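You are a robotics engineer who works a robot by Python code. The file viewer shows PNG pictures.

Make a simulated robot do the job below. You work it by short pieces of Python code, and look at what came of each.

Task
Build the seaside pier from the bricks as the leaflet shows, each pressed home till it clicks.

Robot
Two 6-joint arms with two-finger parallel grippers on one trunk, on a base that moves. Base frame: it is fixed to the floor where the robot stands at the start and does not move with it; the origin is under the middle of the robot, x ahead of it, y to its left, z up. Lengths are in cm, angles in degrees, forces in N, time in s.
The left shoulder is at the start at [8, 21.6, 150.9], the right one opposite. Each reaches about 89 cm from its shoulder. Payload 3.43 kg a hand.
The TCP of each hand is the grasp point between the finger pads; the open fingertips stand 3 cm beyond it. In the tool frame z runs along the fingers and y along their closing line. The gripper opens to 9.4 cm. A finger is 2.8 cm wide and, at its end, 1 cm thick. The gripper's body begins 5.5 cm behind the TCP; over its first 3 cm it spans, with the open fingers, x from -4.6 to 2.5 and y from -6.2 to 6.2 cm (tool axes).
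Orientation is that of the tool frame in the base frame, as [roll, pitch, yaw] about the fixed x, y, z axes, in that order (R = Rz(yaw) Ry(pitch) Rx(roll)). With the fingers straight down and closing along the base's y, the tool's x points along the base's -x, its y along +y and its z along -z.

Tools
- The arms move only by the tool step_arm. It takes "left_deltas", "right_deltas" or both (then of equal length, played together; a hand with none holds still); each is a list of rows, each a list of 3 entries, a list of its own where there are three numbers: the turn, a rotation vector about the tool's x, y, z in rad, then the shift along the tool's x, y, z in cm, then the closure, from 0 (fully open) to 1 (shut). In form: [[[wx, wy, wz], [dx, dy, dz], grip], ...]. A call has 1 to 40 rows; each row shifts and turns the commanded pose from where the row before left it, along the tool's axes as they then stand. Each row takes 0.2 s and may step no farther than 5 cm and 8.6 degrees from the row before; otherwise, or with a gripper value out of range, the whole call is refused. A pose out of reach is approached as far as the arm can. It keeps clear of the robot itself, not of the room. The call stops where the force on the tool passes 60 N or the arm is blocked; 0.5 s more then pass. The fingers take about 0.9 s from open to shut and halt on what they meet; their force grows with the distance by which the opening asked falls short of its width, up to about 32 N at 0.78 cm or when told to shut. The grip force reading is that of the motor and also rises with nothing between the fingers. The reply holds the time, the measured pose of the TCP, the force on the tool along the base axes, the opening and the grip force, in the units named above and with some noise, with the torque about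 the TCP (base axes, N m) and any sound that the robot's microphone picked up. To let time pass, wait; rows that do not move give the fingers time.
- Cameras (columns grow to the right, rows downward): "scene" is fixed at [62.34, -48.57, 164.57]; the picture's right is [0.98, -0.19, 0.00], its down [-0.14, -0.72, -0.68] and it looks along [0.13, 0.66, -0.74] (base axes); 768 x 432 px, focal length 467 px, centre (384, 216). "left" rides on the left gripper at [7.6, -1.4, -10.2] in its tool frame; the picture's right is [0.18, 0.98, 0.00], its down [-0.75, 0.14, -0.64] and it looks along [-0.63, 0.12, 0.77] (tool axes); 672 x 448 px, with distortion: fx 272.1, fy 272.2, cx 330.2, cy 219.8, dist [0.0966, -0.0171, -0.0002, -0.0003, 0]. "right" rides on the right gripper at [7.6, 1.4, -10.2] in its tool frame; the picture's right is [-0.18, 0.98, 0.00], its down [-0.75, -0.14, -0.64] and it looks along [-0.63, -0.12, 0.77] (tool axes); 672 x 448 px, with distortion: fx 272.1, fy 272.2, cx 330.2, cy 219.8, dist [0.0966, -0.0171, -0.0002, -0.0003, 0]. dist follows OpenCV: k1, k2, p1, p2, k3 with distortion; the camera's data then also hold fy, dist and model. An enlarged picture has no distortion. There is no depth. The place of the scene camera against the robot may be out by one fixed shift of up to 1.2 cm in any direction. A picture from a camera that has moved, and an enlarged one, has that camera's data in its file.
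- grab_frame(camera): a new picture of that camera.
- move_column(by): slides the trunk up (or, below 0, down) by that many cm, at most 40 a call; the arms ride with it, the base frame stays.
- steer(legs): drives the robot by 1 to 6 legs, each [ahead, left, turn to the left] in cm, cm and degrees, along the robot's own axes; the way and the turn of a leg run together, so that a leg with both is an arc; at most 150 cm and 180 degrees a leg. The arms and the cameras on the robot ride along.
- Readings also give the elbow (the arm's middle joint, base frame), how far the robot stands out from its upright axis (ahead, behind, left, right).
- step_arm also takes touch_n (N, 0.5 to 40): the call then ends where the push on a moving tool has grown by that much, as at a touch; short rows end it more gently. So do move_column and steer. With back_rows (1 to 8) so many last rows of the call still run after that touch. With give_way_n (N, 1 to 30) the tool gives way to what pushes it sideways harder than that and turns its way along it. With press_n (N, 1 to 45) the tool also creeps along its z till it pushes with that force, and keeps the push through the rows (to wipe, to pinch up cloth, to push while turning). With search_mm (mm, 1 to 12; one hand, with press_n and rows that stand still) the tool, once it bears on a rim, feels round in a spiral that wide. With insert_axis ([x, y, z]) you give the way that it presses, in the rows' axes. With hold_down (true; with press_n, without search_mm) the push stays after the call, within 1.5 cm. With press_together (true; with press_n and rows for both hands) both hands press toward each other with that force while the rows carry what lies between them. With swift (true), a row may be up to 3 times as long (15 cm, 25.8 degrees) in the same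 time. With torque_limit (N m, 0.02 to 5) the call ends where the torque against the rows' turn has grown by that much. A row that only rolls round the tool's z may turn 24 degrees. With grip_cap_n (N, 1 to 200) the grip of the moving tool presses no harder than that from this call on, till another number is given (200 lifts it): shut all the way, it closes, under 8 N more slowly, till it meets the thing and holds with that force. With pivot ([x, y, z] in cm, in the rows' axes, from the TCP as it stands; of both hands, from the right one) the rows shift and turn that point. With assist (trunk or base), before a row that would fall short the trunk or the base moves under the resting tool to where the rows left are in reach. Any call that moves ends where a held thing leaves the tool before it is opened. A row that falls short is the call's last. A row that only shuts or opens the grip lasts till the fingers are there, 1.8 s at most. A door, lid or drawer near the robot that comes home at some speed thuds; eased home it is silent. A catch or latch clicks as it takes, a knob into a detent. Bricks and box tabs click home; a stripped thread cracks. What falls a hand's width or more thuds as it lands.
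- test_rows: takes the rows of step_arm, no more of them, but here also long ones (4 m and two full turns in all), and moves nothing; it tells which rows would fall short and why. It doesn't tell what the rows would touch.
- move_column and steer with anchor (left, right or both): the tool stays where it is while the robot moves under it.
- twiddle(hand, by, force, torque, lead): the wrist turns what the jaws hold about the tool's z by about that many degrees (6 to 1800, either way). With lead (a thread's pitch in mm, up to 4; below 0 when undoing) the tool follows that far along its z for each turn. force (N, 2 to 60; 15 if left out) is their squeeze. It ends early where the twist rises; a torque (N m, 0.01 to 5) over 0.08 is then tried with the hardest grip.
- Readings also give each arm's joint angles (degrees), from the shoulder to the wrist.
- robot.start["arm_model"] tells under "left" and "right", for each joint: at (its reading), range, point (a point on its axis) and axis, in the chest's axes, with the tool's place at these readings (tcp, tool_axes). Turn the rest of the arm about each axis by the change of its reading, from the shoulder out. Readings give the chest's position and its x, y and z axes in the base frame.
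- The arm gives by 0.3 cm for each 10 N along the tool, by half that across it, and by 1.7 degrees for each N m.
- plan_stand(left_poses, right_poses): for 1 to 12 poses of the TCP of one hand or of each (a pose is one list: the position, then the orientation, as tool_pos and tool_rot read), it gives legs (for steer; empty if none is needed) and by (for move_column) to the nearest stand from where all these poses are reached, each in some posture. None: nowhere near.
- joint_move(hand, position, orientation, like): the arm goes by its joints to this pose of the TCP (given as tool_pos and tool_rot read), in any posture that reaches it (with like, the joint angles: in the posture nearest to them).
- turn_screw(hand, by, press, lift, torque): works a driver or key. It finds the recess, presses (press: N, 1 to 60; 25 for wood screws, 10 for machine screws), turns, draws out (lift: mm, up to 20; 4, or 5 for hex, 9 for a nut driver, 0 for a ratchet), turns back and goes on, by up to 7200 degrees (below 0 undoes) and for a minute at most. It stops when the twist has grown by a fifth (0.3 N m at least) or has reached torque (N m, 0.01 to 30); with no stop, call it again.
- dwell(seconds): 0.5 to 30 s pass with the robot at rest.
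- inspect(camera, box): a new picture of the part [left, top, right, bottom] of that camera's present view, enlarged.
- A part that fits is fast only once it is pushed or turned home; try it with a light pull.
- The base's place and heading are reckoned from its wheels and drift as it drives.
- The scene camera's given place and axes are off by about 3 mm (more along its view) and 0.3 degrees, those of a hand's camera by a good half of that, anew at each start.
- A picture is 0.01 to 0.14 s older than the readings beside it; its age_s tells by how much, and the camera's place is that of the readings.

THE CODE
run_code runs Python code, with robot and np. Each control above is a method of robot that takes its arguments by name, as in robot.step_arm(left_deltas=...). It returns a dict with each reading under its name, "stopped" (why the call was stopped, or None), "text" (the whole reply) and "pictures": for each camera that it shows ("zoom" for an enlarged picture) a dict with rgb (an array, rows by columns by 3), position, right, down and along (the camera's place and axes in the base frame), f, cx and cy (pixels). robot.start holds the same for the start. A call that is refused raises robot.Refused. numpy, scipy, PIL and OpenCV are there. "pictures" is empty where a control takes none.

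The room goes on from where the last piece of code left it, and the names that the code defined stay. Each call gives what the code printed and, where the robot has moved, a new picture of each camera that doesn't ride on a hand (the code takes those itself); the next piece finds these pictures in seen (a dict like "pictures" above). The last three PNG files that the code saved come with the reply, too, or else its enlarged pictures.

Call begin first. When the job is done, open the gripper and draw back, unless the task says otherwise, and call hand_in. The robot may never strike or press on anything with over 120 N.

Request:
begin()

```text
The code runs in /workdir/runs/start0.
time: 0.0
left_tool_pos: [56.31, 32.03, 100.03]
left_tool_rot: [-180.0, 0.0, -180.0]
left_wrist_force: [0.0, -0.3, -0.7]
left_torque: [0.02, 0.01, -0.01]
left_width: 9.39
left_grip_force: 0.0
left_joint angles: [12.3, 22.8, 0.0, 76.7, 0.0, -99.5, -12.3]
left_elbow: [24.87, 25.33, 118.81]
right_tool_pos: [57.81, -20.6, 109.54]
right_tool_rot: [180.0, 0.2, 179.9]
right_wrist_force: [-0.2, -0.1, 0.6]
right_torque: [0.0, 0.02, 0.0]
right_width: 9.39
right_grip_force: 0.1
right_joint angles: [-1.0, 26.3, 0.0, 88.6, 0.0, -114.9, 1.0]
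right_elbow: [27.32, -21.37, 120.0]
trunk travel left (down, up): [-84.0, 0.0]
robot x, y, heading: [-0.03, 0.12, 0.2]
stands out: [62.4, 33.2, 38.3, 30.4]
chest position: [0.07, -0.03, 150.79]
chest axes: [[1.0, 0.0, -0.0003], [0.0, 1.0, 0.0], [0.0003, 0.0, 1.0]]
at 0 s; pictures: scene
```

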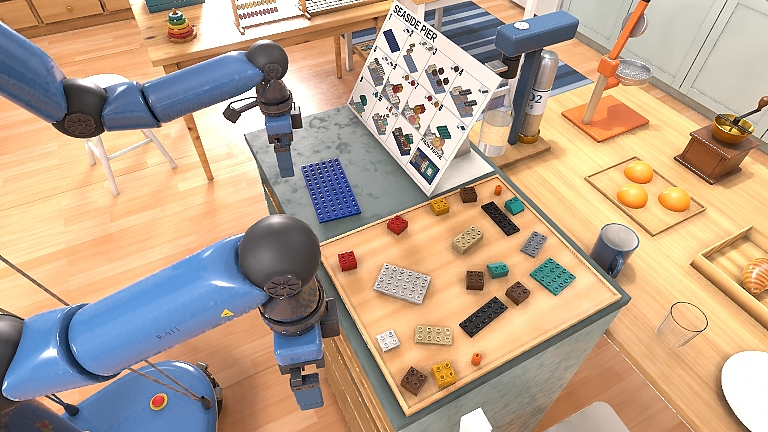

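```python
from PIL import Image
import time
print(robot.start.keys())
print(robot.start['arm_model'])
def save(p,name):
    Image.fromarray(p['rgb']).save(name)
r=robot.inspect(camera='scene',box=[340,0,520,200]); print(r['text']); save(r['pictures']['zoom'],'a.png')
l=robot.grab_frame(camera='left'); save(l['pictures']['left'],'b.png')
l=robot.grab_frame(camera='right'); save(l['pictures']['right'],'c.png')
print({k:v for k,v in l['pictures']['right'].items() if k!='rgb'})
```

```text
dict_keys(['stopped', 'text', 'time', 'left_tool_pos', 'left_tool_rot', 'left_wrist_force', 'left_torque', 'left_width', 'left_grip_force', 'left_joint angles', 'left_elbow', 'right_tool_pos', 'right_tool_rot', 'right_wrist_force', 'right_torque', 'right_width', 'right_grip_force', 'right_joint angles', 'right_elbow', 'trunk travel left (down, up)', 'robot x, y, heading', 'stands out', 'chest position', 'chest axes', 'pictures', 'arm_model'])
{'left': {'at': [12.32, 22.84, 0.0, 76.68, 0.0, -99.52, -12.32], 'range': [[-107.0, 107.0], [-66.0, 124.0], [0.0, 0.0], [2.0, 147.0], [-164.0, 164.0], [-115.0, 115.0], [-172.0, 172.0]], 'point': [[7.96, 21.56, 10.21], [7.96, 21.56, 0.02], [12.09, 22.46, -10.0], [25.04, 25.29, -31.94], [35.43, 27.56, -33.9], [56.24, 32.11, -30.33], [56.24, 32.11, -37.33]], 'axis': [[-0.0003, 0.0, 1.0], [0.2134, -0.977, 0.0], [0.0, 0.0, 0.0], [0.2134, -0.977, 0.0], [-0.9635, -0.2105, -0.1657], [0.2134, -0.977, 0.0], [-0.0003, -0.0001, 1.0]], 'slides': [False, False, False, False, False, False, False], 'tcp': [56.24, 32.11, -50.83], 'tool_axes': [[-1.0, 0.0, -0.0003], [0.0, 1.0, 0.0001], [0.0003, 0.0001, -1.0]]}, 'right': {'at': [-1.04, 26.27, 0.0, 88.6, 0.0, -114.87, 1.04], 'range': [[-107.0, 107.0], [-66.0, 124.0], [0.0, 0.0], [2.0, 147.0], [-164.0, 164.0], [-115.0, 115.0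], [-172.0, 172.0]], 'point': [[7.96, -21.57, 10.21], [7.96, -21.57, 0.02], [12.77, -21.48, -9.73], [27.33, -21.21, -30.83], [38.1, -21.02, -29.92], [57.69, -20.66, -20.83], [57.69, -20.66, -27.83]], 'axis': [[0.0003, 0.0, -1.0], [0.0182, -0.9998, 0.0], [0.0, 0.0, 0.0], [0.0182, -0.9998, 0.0], [0.907, 0.0165, 0.4208], [0.0182, -0.9998, 0.0], [0.0003, 0.0, -1.0]], 'slides': [False, False, False, False, False, False, False], 'tcp': [57.69, -20.66, -41.33], 'tool_axes': [[-1.0, 0.0, -0.0003], [0.0, 1.0, 0.0], [0.0003, 0.0, -1.0]]}}
2.16 times; it has an f, cx and cy of its own
{'position': array([ 50.22, -19.18, 119.59]), 'right': array([1.853e-01, 9.827e-01, 8.000e-04]), 'down': array([ 0.7535, -0.1425,  0.6418]), 'along': array([ 0.6308, -0.1183, -0.7669]), 'f': 272.1, 'cx': 330.2, 'cy': 219.8, 'fy': 272.2, 'dist': array([ 0.0966, -0.0171, -0.0002, -0.0003,  0.    ]), 'model': 'radial', 'age_s': 0.027}
at 0 s; pictures: a.png, b.png, c.png
```

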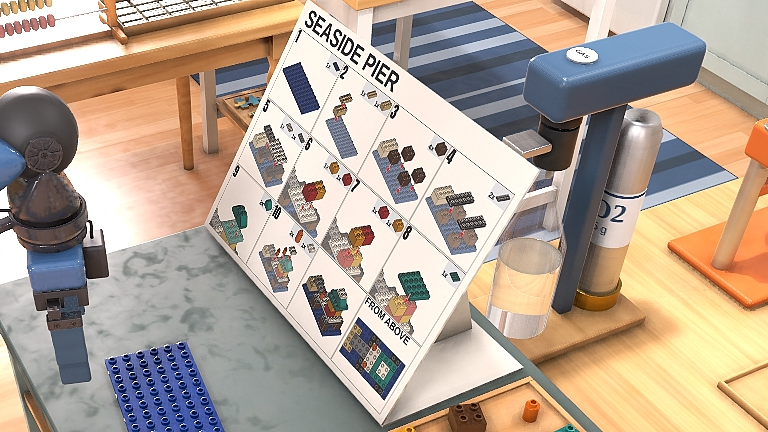

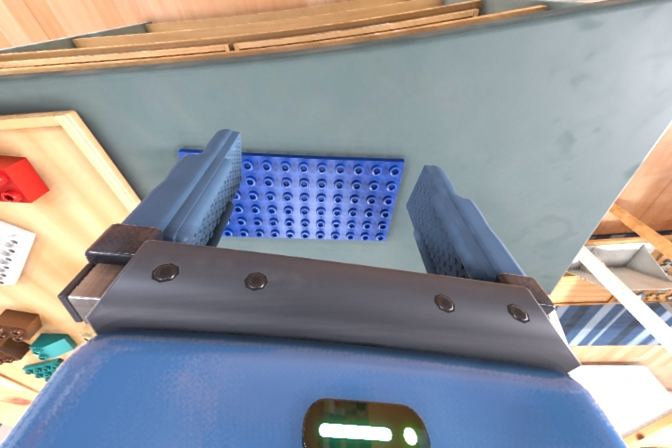

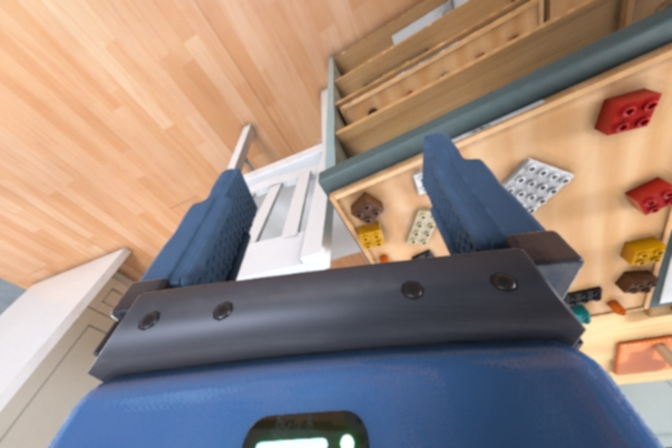

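```python
r=robot.inspect(camera='scene',box=[355,10,455,110]); print(r['text']); save(r['pictures']['zoom'],'a.png')
r=robot.inspect(camera='scene',box=[410,50,510,150]); save(r['pictures']['zoom'],'b.png')
r=robot.inspect(camera='scene',box=[310,170,640,420]); save(r['pictures']['zoom'],'c.png')
print({k:v for k,v in r['pictures']['zoom'].items() if k!='rgb'}, r['pictures']['zoom']['rgb'].shape)
```

```text
4.32 times; it has an f, cx and cy of its own
{'position': array([ 62.34, -48.57, 164.57]), 'right': array([ 0.9824, -0.1868,  0.    ]), 'down': array([-0.1376, -0.7238, -0.6761]), 'along': array([ 0.1263,  0.6642, -0.7368]), 'f': 807.7, 'cx': 226.8, 'cy': 79.5, 'age_s': 0.073} (432, 768, 3)
at 0 s; pictures: a.png, b.png, c.png
```

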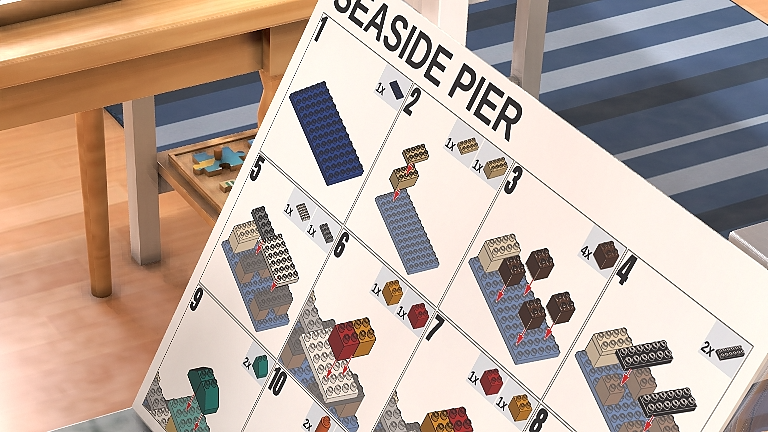

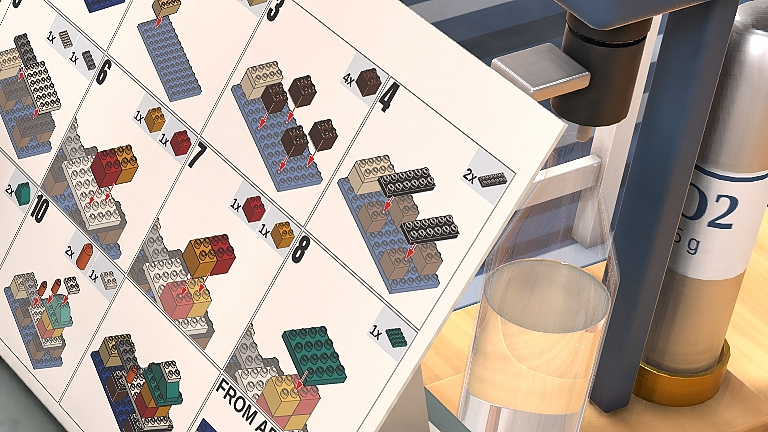

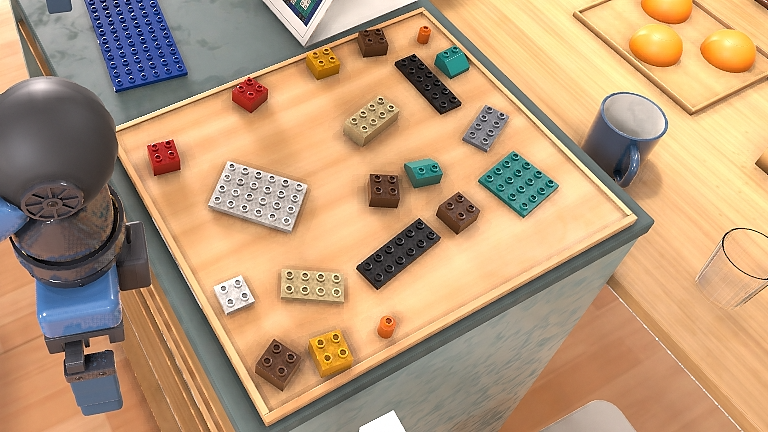

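```python
import cv2
from scipy.spatial.transform import Rotation as Rot
from scipy.optimize import least_squares
np.set_printoptions(precision=3,suppress=True)
def ray(p,uv):
    uv=np.array(uv,float).reshape(-1,2)
    fx=p['f']; fy=p.get('fy',fx)
    if 'dist' in p and p.get('dist') is not None:
        K=np.array([[fx,0,p['cx']],[0,fy,p['cy']],[0,0,1]])
        n=cv2.undistortPointsIter(uv.reshape(-1,1,2),K,np.array(p['dist'],float),None,None,(3,50,1e-9)).reshape(-1,2)
    else:
        n=np.c_[(uv[:,0]-p['cx'])/fx,(uv[:,1]-p['cy'])/fy]
    d=n[:,:1]*np.array(p['right'])+n[:,1:]*np.array(p['down'])+np.array(p['along'])
    return d/np.linalg.norm(d,axis=1,keepdims=True)
def proj(p,X):
    X=np.array(X,float).reshape(-1,3)-np.array(p['position'])
    M=np.array([p['right'],p['down'],p['along']]); c=X@np.linalg.inv(M)
    x=c[:,0]/c[:,2]; y=c[:,1]/c[:,2]
    fx=p['f']; fy=p.get('fy',fx)
    if p.get('dist') is not None:
        k1,k2,p1,p2,k3=p['dist']; r2=x*x+y*y; s=1+k1*r2+k2*r2**2+k3*r2**3
        x,y=x*s+2*p1*x*y+p2*(r2+2*x*x), y*s+p1*(r2+2*y*y)+2*p2*x*y
    return np.c_[fx*x+p['cx'],fy*y+p['cy']]
def onz(p,uv,z):
    d=ray(p,uv); o=np.array(p['position']); t=(z-o[2])/d[:,2]
    return o+d*t[:,None]
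def tri(obs):
    A=np.zeros((3,3)); b=np.zeros(3)
    for p,uv in obs:
        d=ray(p,uv)[0]; M=np.eye(3)-np.outer(d,d); A+=M; b+=M@np.array(p['position'])
    X=np.linalg.solve(A,b)
    return X,[np.round(proj(p,X)[0]-np.array(uv),1) for p,uv in obs]
def grab(c): return robot.grab_frame(camera=c)['pictures'][c]
def zoom(c,box): return robot.inspect(camera=c,box=[int(b) for b in box])['pictures']['zoom']
S=grab('scene'); L0=grab('left'); R0=grab('right')
print(tri([(S,(302,165)),(L0,(404,159))]))
print(tri([(S,(338,158)),(L0,(388,240))]))
print(tri([(S,(319,223)),(L0,(179,150))]))
Z1=zoom('scene',[290,140,380,240]); save(Z1,'a.png')
Z2=zoom('left',[160,120,420,260]); save(Z2,'b.png')
```

```text
(array([58.528, 38.889, 89.455]), [array([-1.1,  1.4]), array([1.4, 4.9])])
(array([67.683, 40.529, 89.144]), [array([-0.1,  0.4]), array([0.4, 0.8])])
(array([61.121, 20.353, 88.822]), [array([ 0.2, -0.1]), array([-0.2, -0.5])])
at 0 s; pictures: a.png, b.png
```

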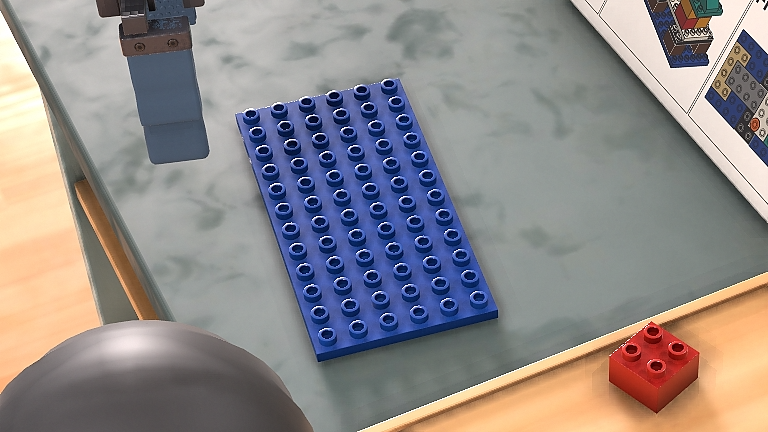

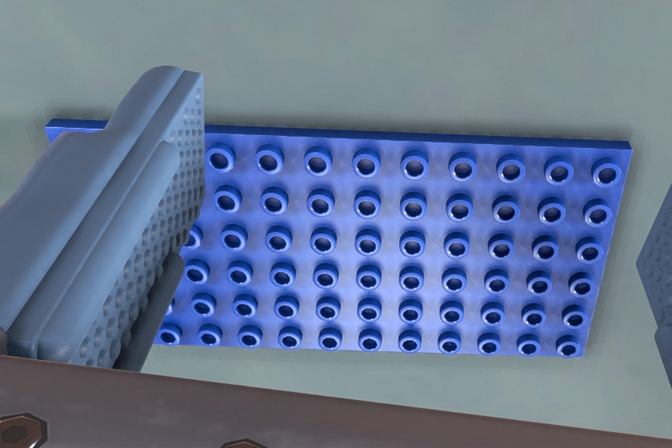

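```python
print(onz(S,[(430,196),(347,104)],88.3))
print(onz(S,[(321,243),(409,414),(629,298),(497,172)],89.5))
bl=onz(S,[(347,104)],88.3)[0]; br=onz(S,[(430,196)],88.3)[0]
e=(br-bl)/np.linalg.norm(br-bl)
# top corners: along ray s.t. component along e equal
for uv,b in (((502,77),br),((393,2),bl)):
    d=ray(S,uv)[0]; o=S['position']; t=((b-o)@e)/(d@e); print(o+d*t)
print(e,np.linalg.norm(br-bl))
```

```text
[[87.    24.351 88.3  ]
 [73.155 64.54  88.3  ]]
[[ 60.979  14.087  89.5  ]
 [ 71.185 -23.068  89.5  ]
 [116.497 -10.017  89.5  ]
 [104.356  28.064  89.5  ]]
[101.154  29.227 114.493]
[ 87.089  69.34  113.787]
[ 0.326 -0.945 -0.   ] 42.50705139148259
at 0 s; pictures: none, as the robot has not moved
```

```python
ST={'last':robot.start}
GRIP={'left':0.0,'right':0.0}
def upd(r):
    if 'left_tool_pos' in r: ST['last']=r
    return r
def pose(h,r=None):
    r=r or ST['last']
    return np.array(r[h+'_tool_pos'],float), Rot.from_euler('xyz',r[h+'_tool_rot'],degrees=True).as_matrix()
def Rdown(yaw=0,tilt=0):
    # yaw: turn about base z from the start orientation; tilt: fingers lean toward the tool's -x (ahead)
    return Rot.from_euler('z',yaw,degrees=True).as_matrix()@Rot.from_euler('y',-tilt,degrees=True).as_matrix()@np.diag([-1.,1,-1])
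def mkrows(p0,R0,p1,R1,g,step=3.0,ang=7.0,nmin=1):
    w=Rot.from_matrix(R0.T@R1).as_rotvec(); d=np.array(p1,float)-p0
    n=int(max(nmin,np.ceil(np.linalg.norm(d)/step),np.ceil(np.degrees(np.linalg.norm(w))/ang)))
    rows=[];R=R0.copy(); dR=Rot.from_rotvec(w/n).as_matrix()
    for i in range(n):
        rows.append([(w/n).tolist(),(R.T@d/n).tolist(),float(g)]); R=R@dR
    return rows
def brief(h,r):
    return f"{h} t={r['time']:.1f} pos={np.array(r[h+'_tool_pos'])} rot={np.array(r[h+'_tool_rot'])} F={np.array(r[h+'_wrist_force'])} T={np.array(r[h+'_torque'])} w={r[h+'_width']} gf={r[h+'_grip_force']} stop={r['stopped']}"
def send(h,rows,**kw):
    r=upd(robot.step_arm(**{h+'_deltas':rows},**kw)); GRIP[h]=rows[-1][2]
    return r
def goto(h,p1,R1=None,g=None,step=3.0,ang=7.0,verbose=True,**kw):
    p0,R0=pose(h)
    if R1 is None: R1=R0
    if g is None: g=GRIP[h]
    rows=mkrows(p0,R0,p1,R1,g,step,ang)
    while rows:
        r=send(h,rows[:40],**kw); rows=rows[40:]
        if r['stopped']: break
    if verbose or r['stopped']: print(brief(h,r))
    return r
Rl=Rdown(19,40)
p0,R0_=pose('left')
r=goto('left',[57,34,112])
p0,R0_=pose('left')
print(robot.test_rows(left_deltas=mkrows(p0,R0_,[72,42,114],Rl,0))['text'])
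r=goto('left',[72,42,114],Rl); print(r['text'])
P=grab('left'); save(P,'a.png')
```

```text
left t=1.5 pos=[ 56.95  33.78 110.21] rot=[-180.    0. -180.] F=[-0.1  0.6 -0.4] T=[-0.05  0.03  0.04] w=9.39 gf=0.0 stop=None
every row is in reach
left t=3.5 pos=[ 72.07  41.98 113.99] rot=[ 179.6   40.  -161.1] F=[-0.3  0.2  0.1] T=[-0.01  0.02  0.  ] w=9.39 gf=0.0 stop=None
time: 3.5
left_tool_pos: [72.07, 41.98, 113.99]
left_tool_rot: [179.6, 40.0, -161.1]
left_wrist_force: [-0.3, 0.2, 0.1]
left_torque: [-0.01, 0.02, 0.0]
left_width: 9.39
left_grip_force: 0.0
left_joint angles: [17.2, 32.9, 0.0, 77.0, -1.5, -69.8, 1.8]
left_elbow: [29.86, 28.27, 122.7]
right_tool_pos: [57.85, -20.59, 109.5]
right_tool_rot: [180.0, 0.2, 179.9]
right_wrist_force: [-0.4, 0.3, 0.2]
right_torque: [-0.01, -0.01, -0.02]
right_width: 9.39
right_grip_force: 0.1
right_joint angles: [-1.0, 26.3, 0.0, 88.5, 0.0, -114.8, 1.0]
right_elbow: [27.32, -21.37, 120.0]
left joints allow a turn about the tool's z of: [170.0, -170.0]
trunk travel left (down, up): [-84.0, 0.0]
robot x, y, heading: [-0.03, 0.12, 0.2]
stands out: [76.6, 33.2, 48.3, 30.4]
chest position: [0.08, -0.02, 150.79]
chest axes: [[1.0, 0.0, -0.0003], [0.0, 1.0, -0.0001], [0.0003, 0.0001, 1.0]]
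at 4 s; pictures: scene, a.png
```

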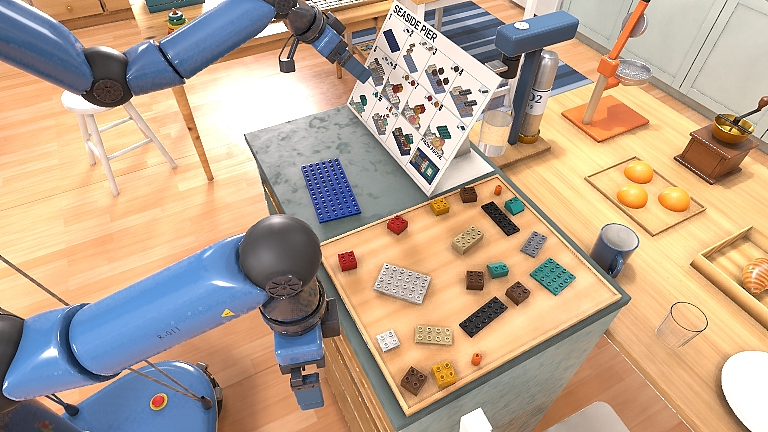

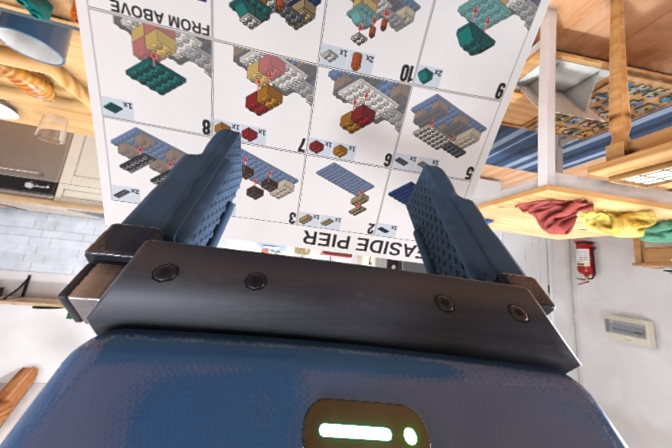

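```python
LO=np.array([87.089,69.34,113.787]); LU=e.copy(); LV=(bl-LO); LH=np.linalg.norm(LV); LV/=LH; LW=42.5
def lrect(p,u0,v0,u1,v1,s):
    us=np.arange(u0,u1,1/s); vs=np.arange(v0,v1,1/s)
    U,V=np.meshgrid(us,vs); X=LO+U[...,None]*LU+V[...,None]*LV
    q=proj(p,X.reshape(-1,3)).reshape(U.shape+(2,)).astype(np.float32)
    return cv2.remap(p['rgb'],q[...,0],q[...,1],cv2.INTER_CUBIC)
Image.fromarray(lrect(P,-2,-2,45,32,22)).save('a.png')
```

```text
at 4 s; pictures: a.png
```

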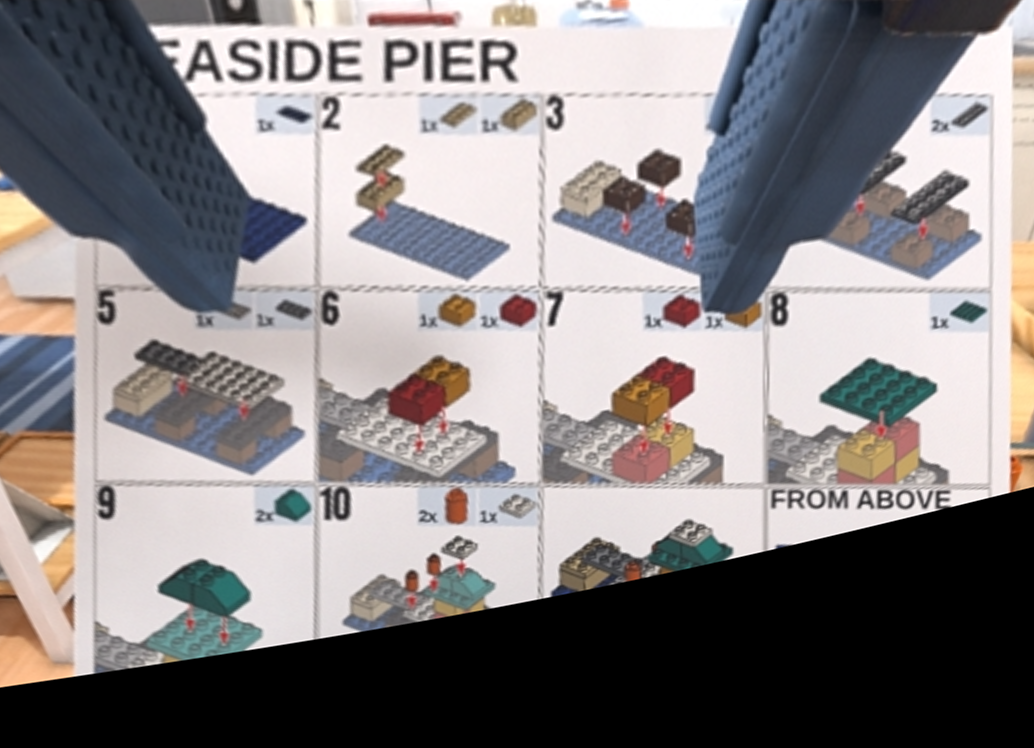

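```python
def panelbox(k):
    c=(k-1)%4; rr=(k-1)//4
    u0=2.3+c*10.17; v0=2.3+rr*8.85
    return u0,v0,u0+10.2,v0+8.9
def panel(k,cam='left',s=95,sub=None):
    u0,v0,u1,v1=sub or panelbox(k)
    P=grab(cam)
    X=np.array([LO+u*LU+v*LV for u in (u0,u1) for v in (v0,v1)])
    q=proj(P,X); H,W=P['rgb'].shape[:2]
    box=[max(0,q[:,0].min()),max(0,q[:,1].min()),min(W,q[:,0].max()+1),min(H,q[:,1].max()+1)]
    Z=zoom(cam,box)
    return lrect(Z,u0,v0,u1,v1,s)
PN={}
for k,n in ((5,'a'),(6,'b'),(2,'c')):
    PN[k]=panel(k); Image.fromarray(PN[k]).save(n+'.png')
```

```text
at 4 s; pictures: a.png, b.png, c.png
```

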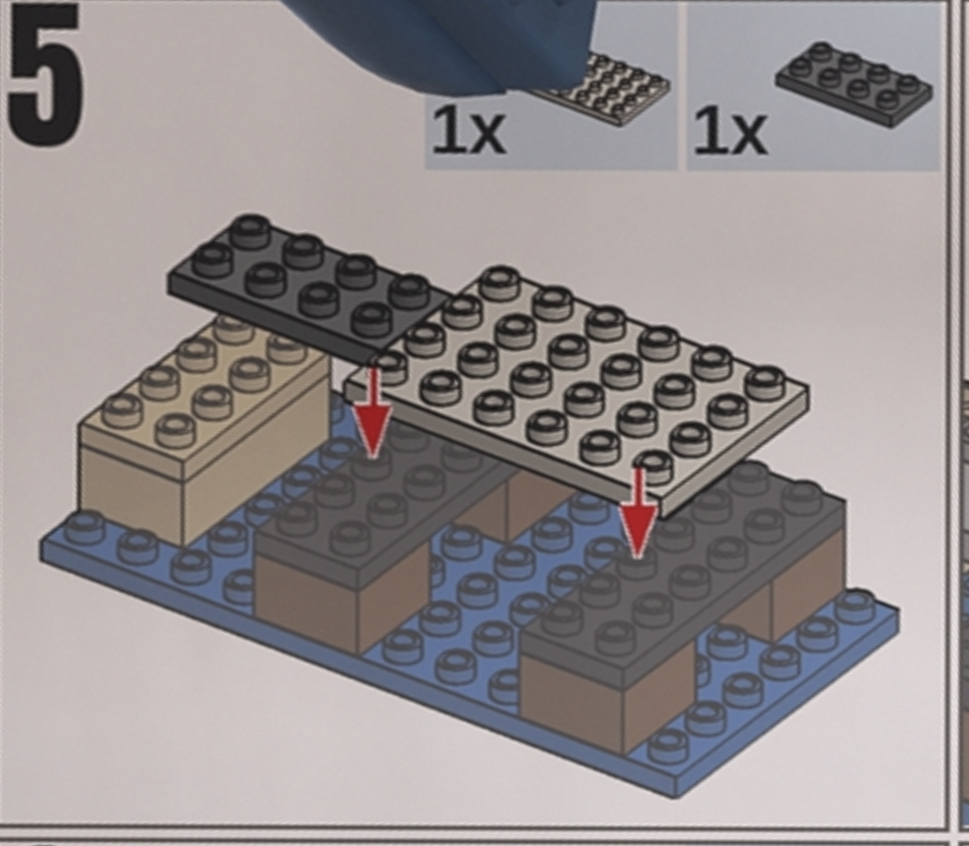

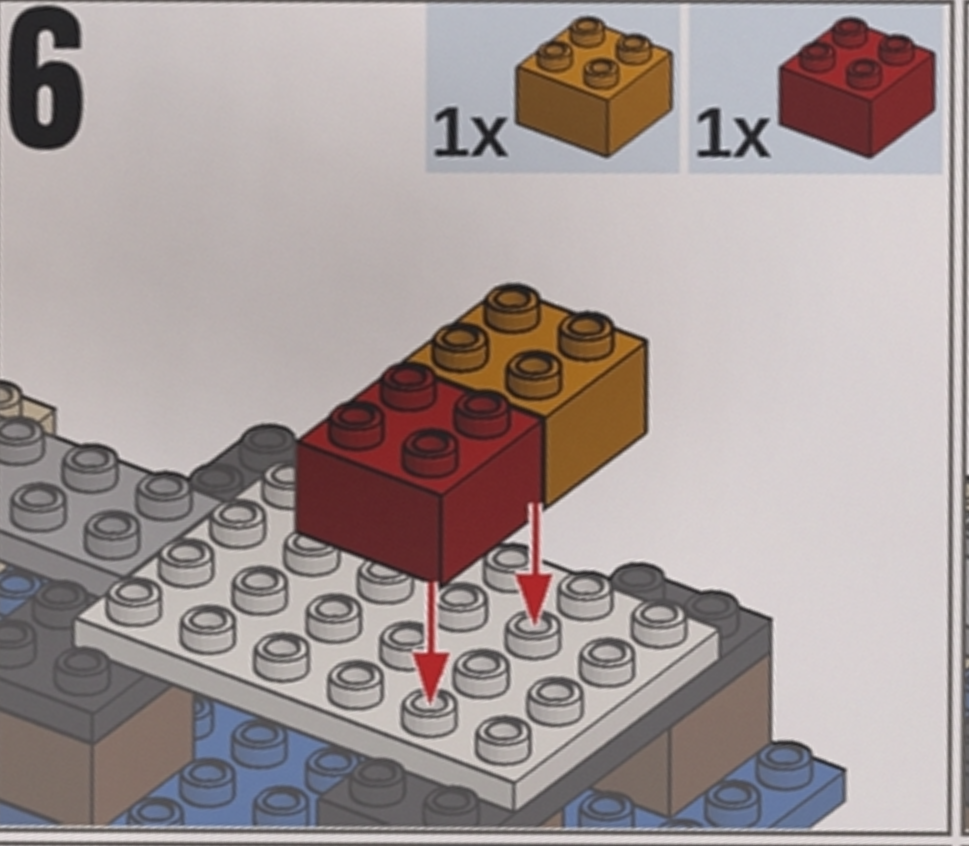

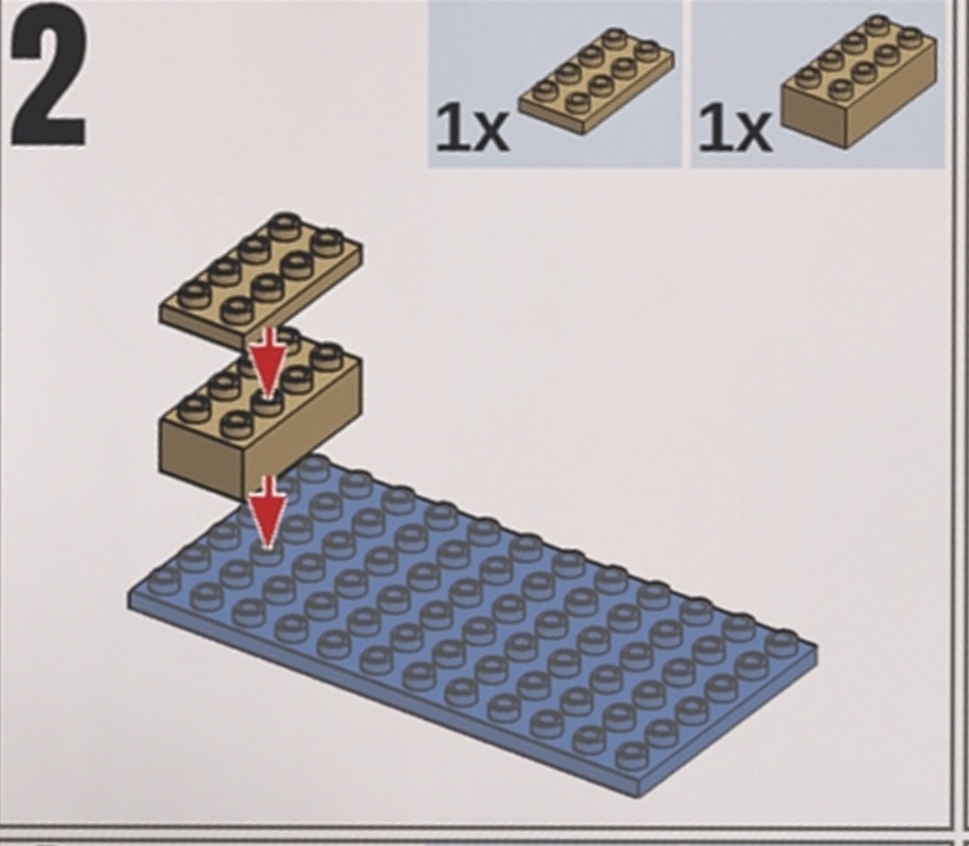

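```python
for k,n in ((7,'a'),(8,'b')):
    PN[k]=panel(k); Image.fromarray(PN[k]).save(n+'.png')
p,_=pose('left')
r=goto('left',p+LU*9,Rl)
PN[3]=panel(3); Image.fromarray(PN[3]).save('c.png')
```

```text
left t=4.7 pos=[ 75.05  33.49 114.13] rot=[-179.6   40.3 -160.9] F=[-0.6  0.   0.3] T=[ 0.   -0.04  0.02] w=9.39 gf=0.0 stop=None
at 5 s; pictures: scene, a.png, b.png, c.png
```

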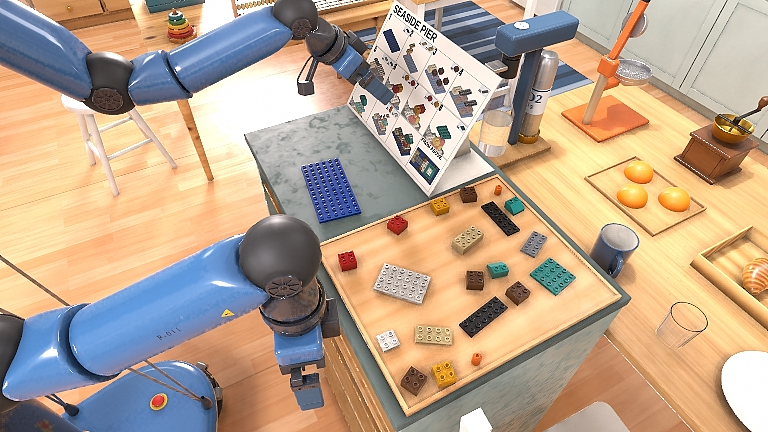

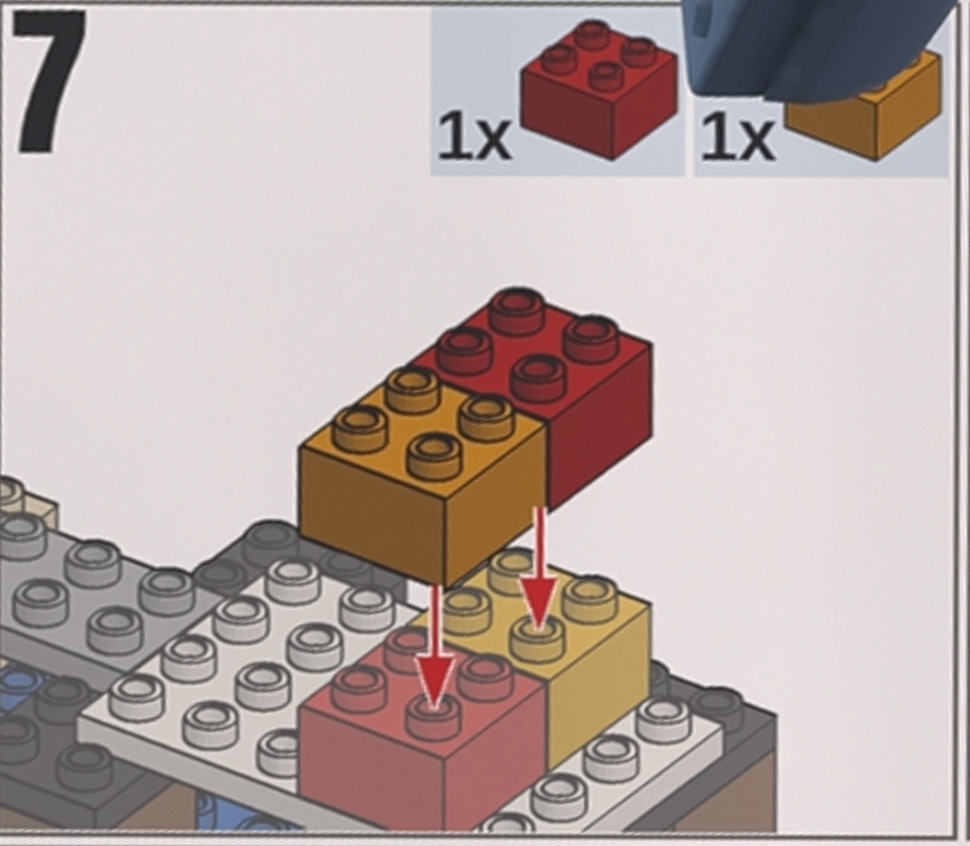

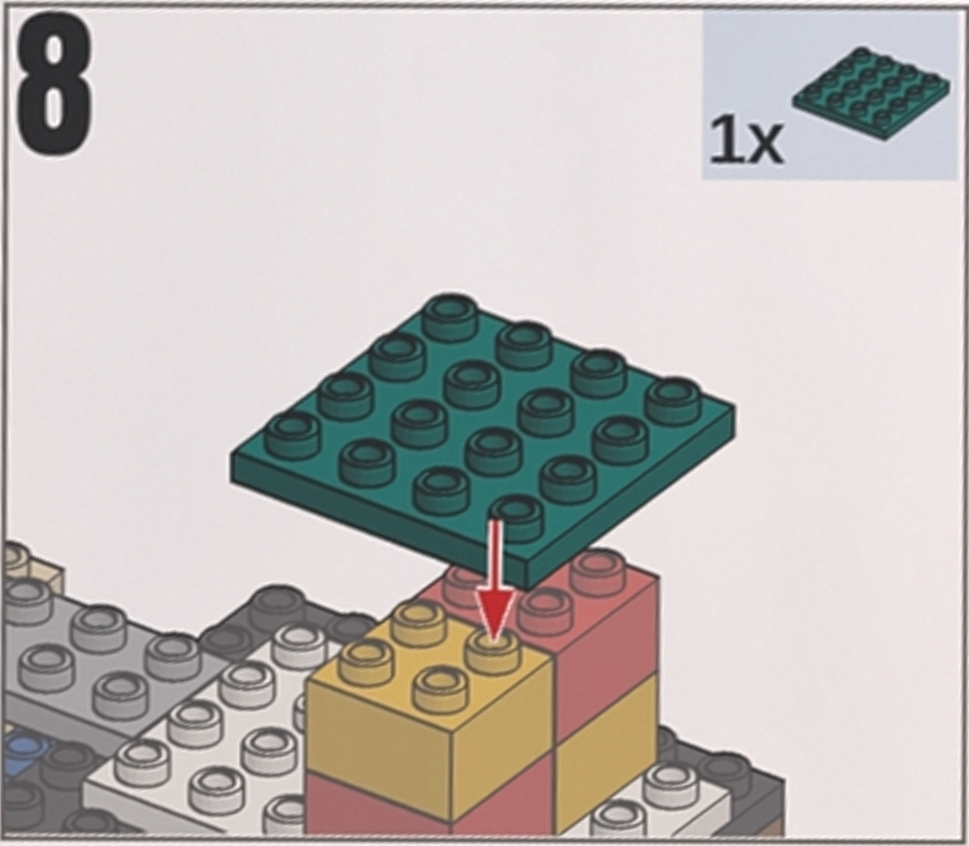

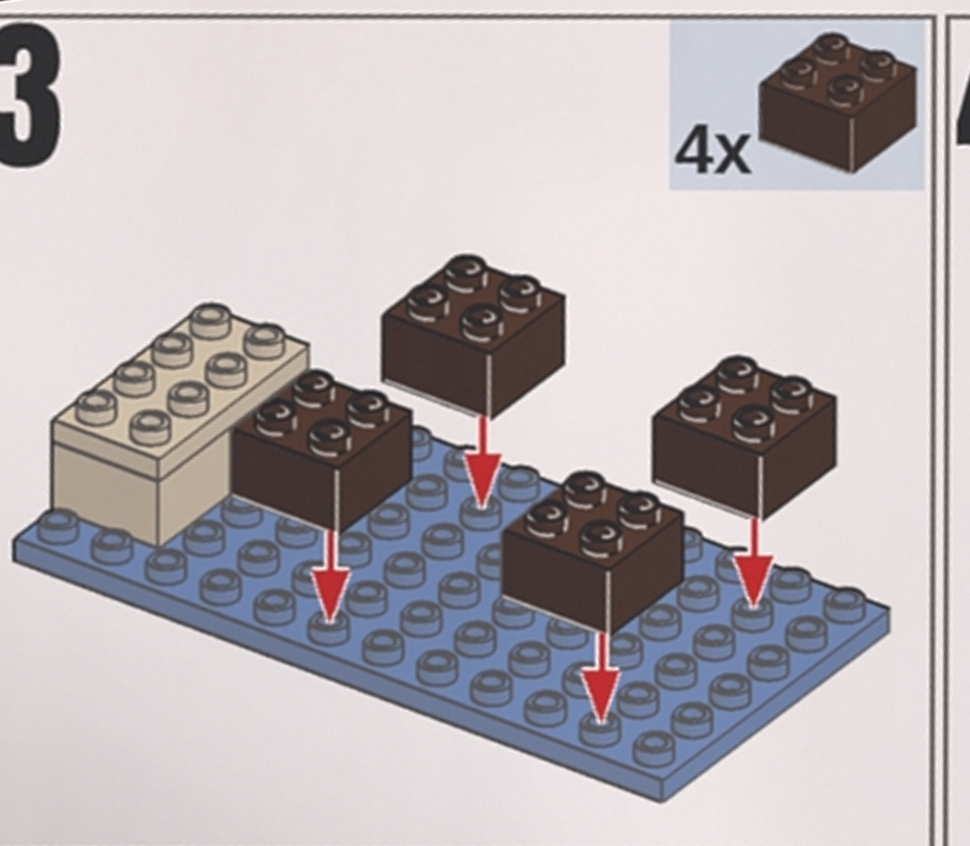

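```python
p,_=pose('left')
r=goto('left',p+LU*9,Rl)
PN[4]=panel(4); Image.fromarray(PN[4]).save('a.png')
p,_=pose('left')
r=goto('left',[72,29,106],Rdown(19,25))
PN[12]=panel(12); Image.fromarray(PN[12]).save('b.png')
PN[11]=panel(11); Image.fromarray(PN[11]).save('c.png')
```

```text
left t=6.0 pos=[ 77.88  24.92 113.99] rot=[-179.8   39.9 -161.1] F=[ 0.2  0.  -0.4] T=[-0.01  0.    0.03] w=9.39 gf=0.1 stop=None
left t=7.3 pos=[ 71.86  28.95 106.1 ] rot=[-179.9   25.2 -160.7] F=[-0.4  0.3  0.2] T=[ 0.    0.   -0.05] w=9.39 gf=0.0 stop=None
at 7 s; pictures: scene, a.png, b.png, c.png
```

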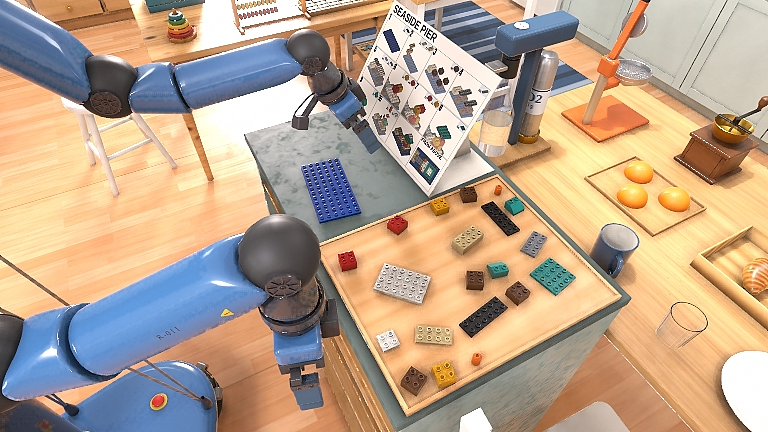

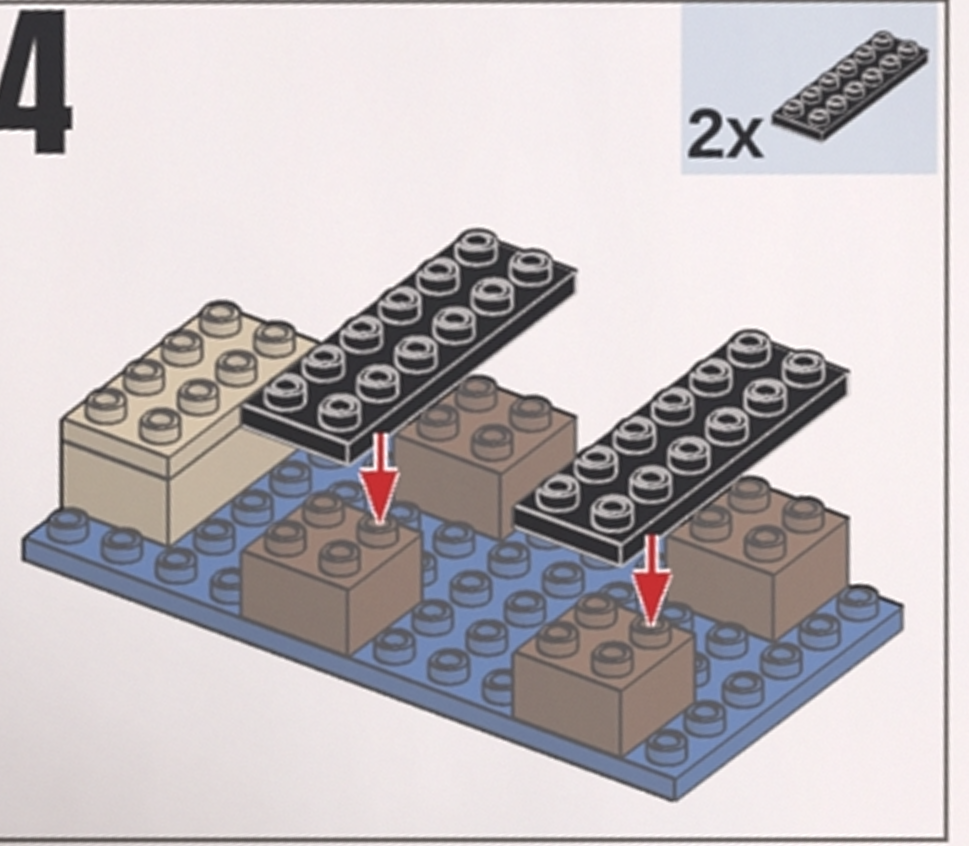

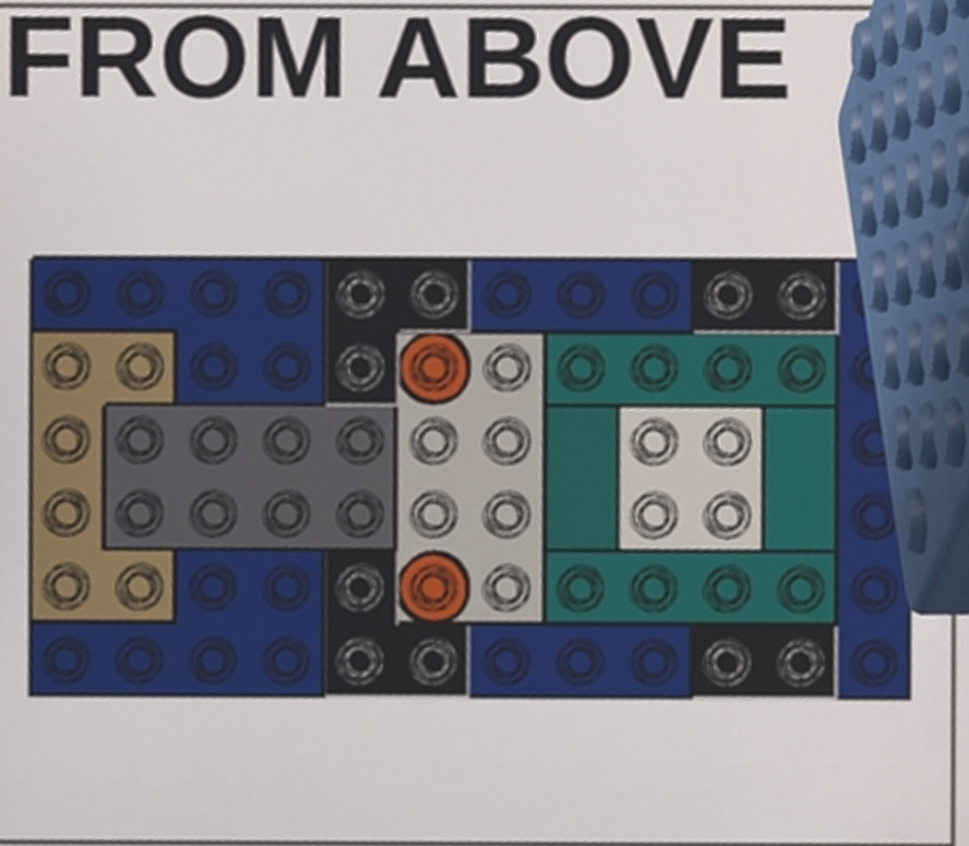

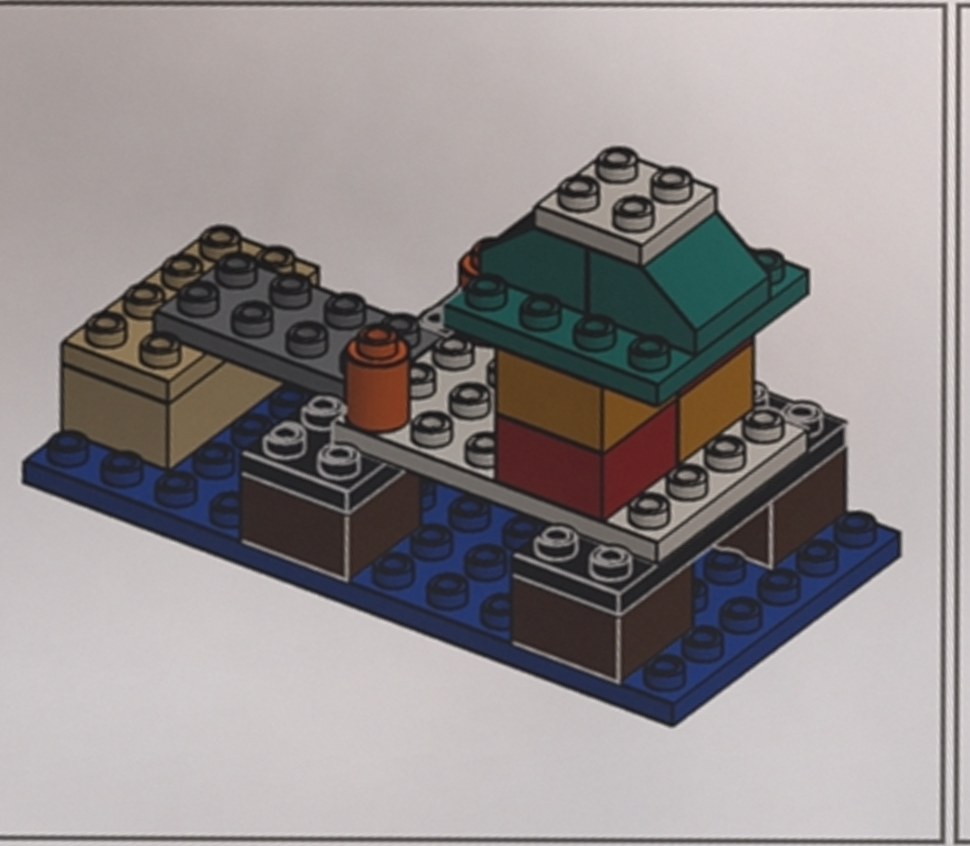

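```python
r=goto('left',np.array([72,29,106])-LU*22,Rdown(19,25))
PN[9]=panel(9); Image.fromarray(PN[9]).save('a.png')
PN[10]=panel(10); Image.fromarray(PN[10]).save('b.png')
r=goto('left',np.array([72,42,114])-LU*11,Rl)
PN[1]=panel(1,sub=(0,-1,24,20),s=40); Image.fromarray(PN[1]).save('c.png')
```

```text
left t=9.4 pos=[ 64.89  49.94 106.21] rot=[ 179.9   24.6 -161. ] F=[ 0.4 -0.3  0. ] T=[ 0.02 -0.01  0.01] w=9.39 gf=0.0 stop=None
left t=10.4 pos=[ 68.51  52.3  113.83] rot=[ 179.7   40.1 -161.1] F=[ 0.5 -0.4 -0.3] T=[-0.03 -0.01 -0.02] w=9.39 gf=0.1 stop=None
at 10 s; pictures: scene, a.png, b.png, c.png
```

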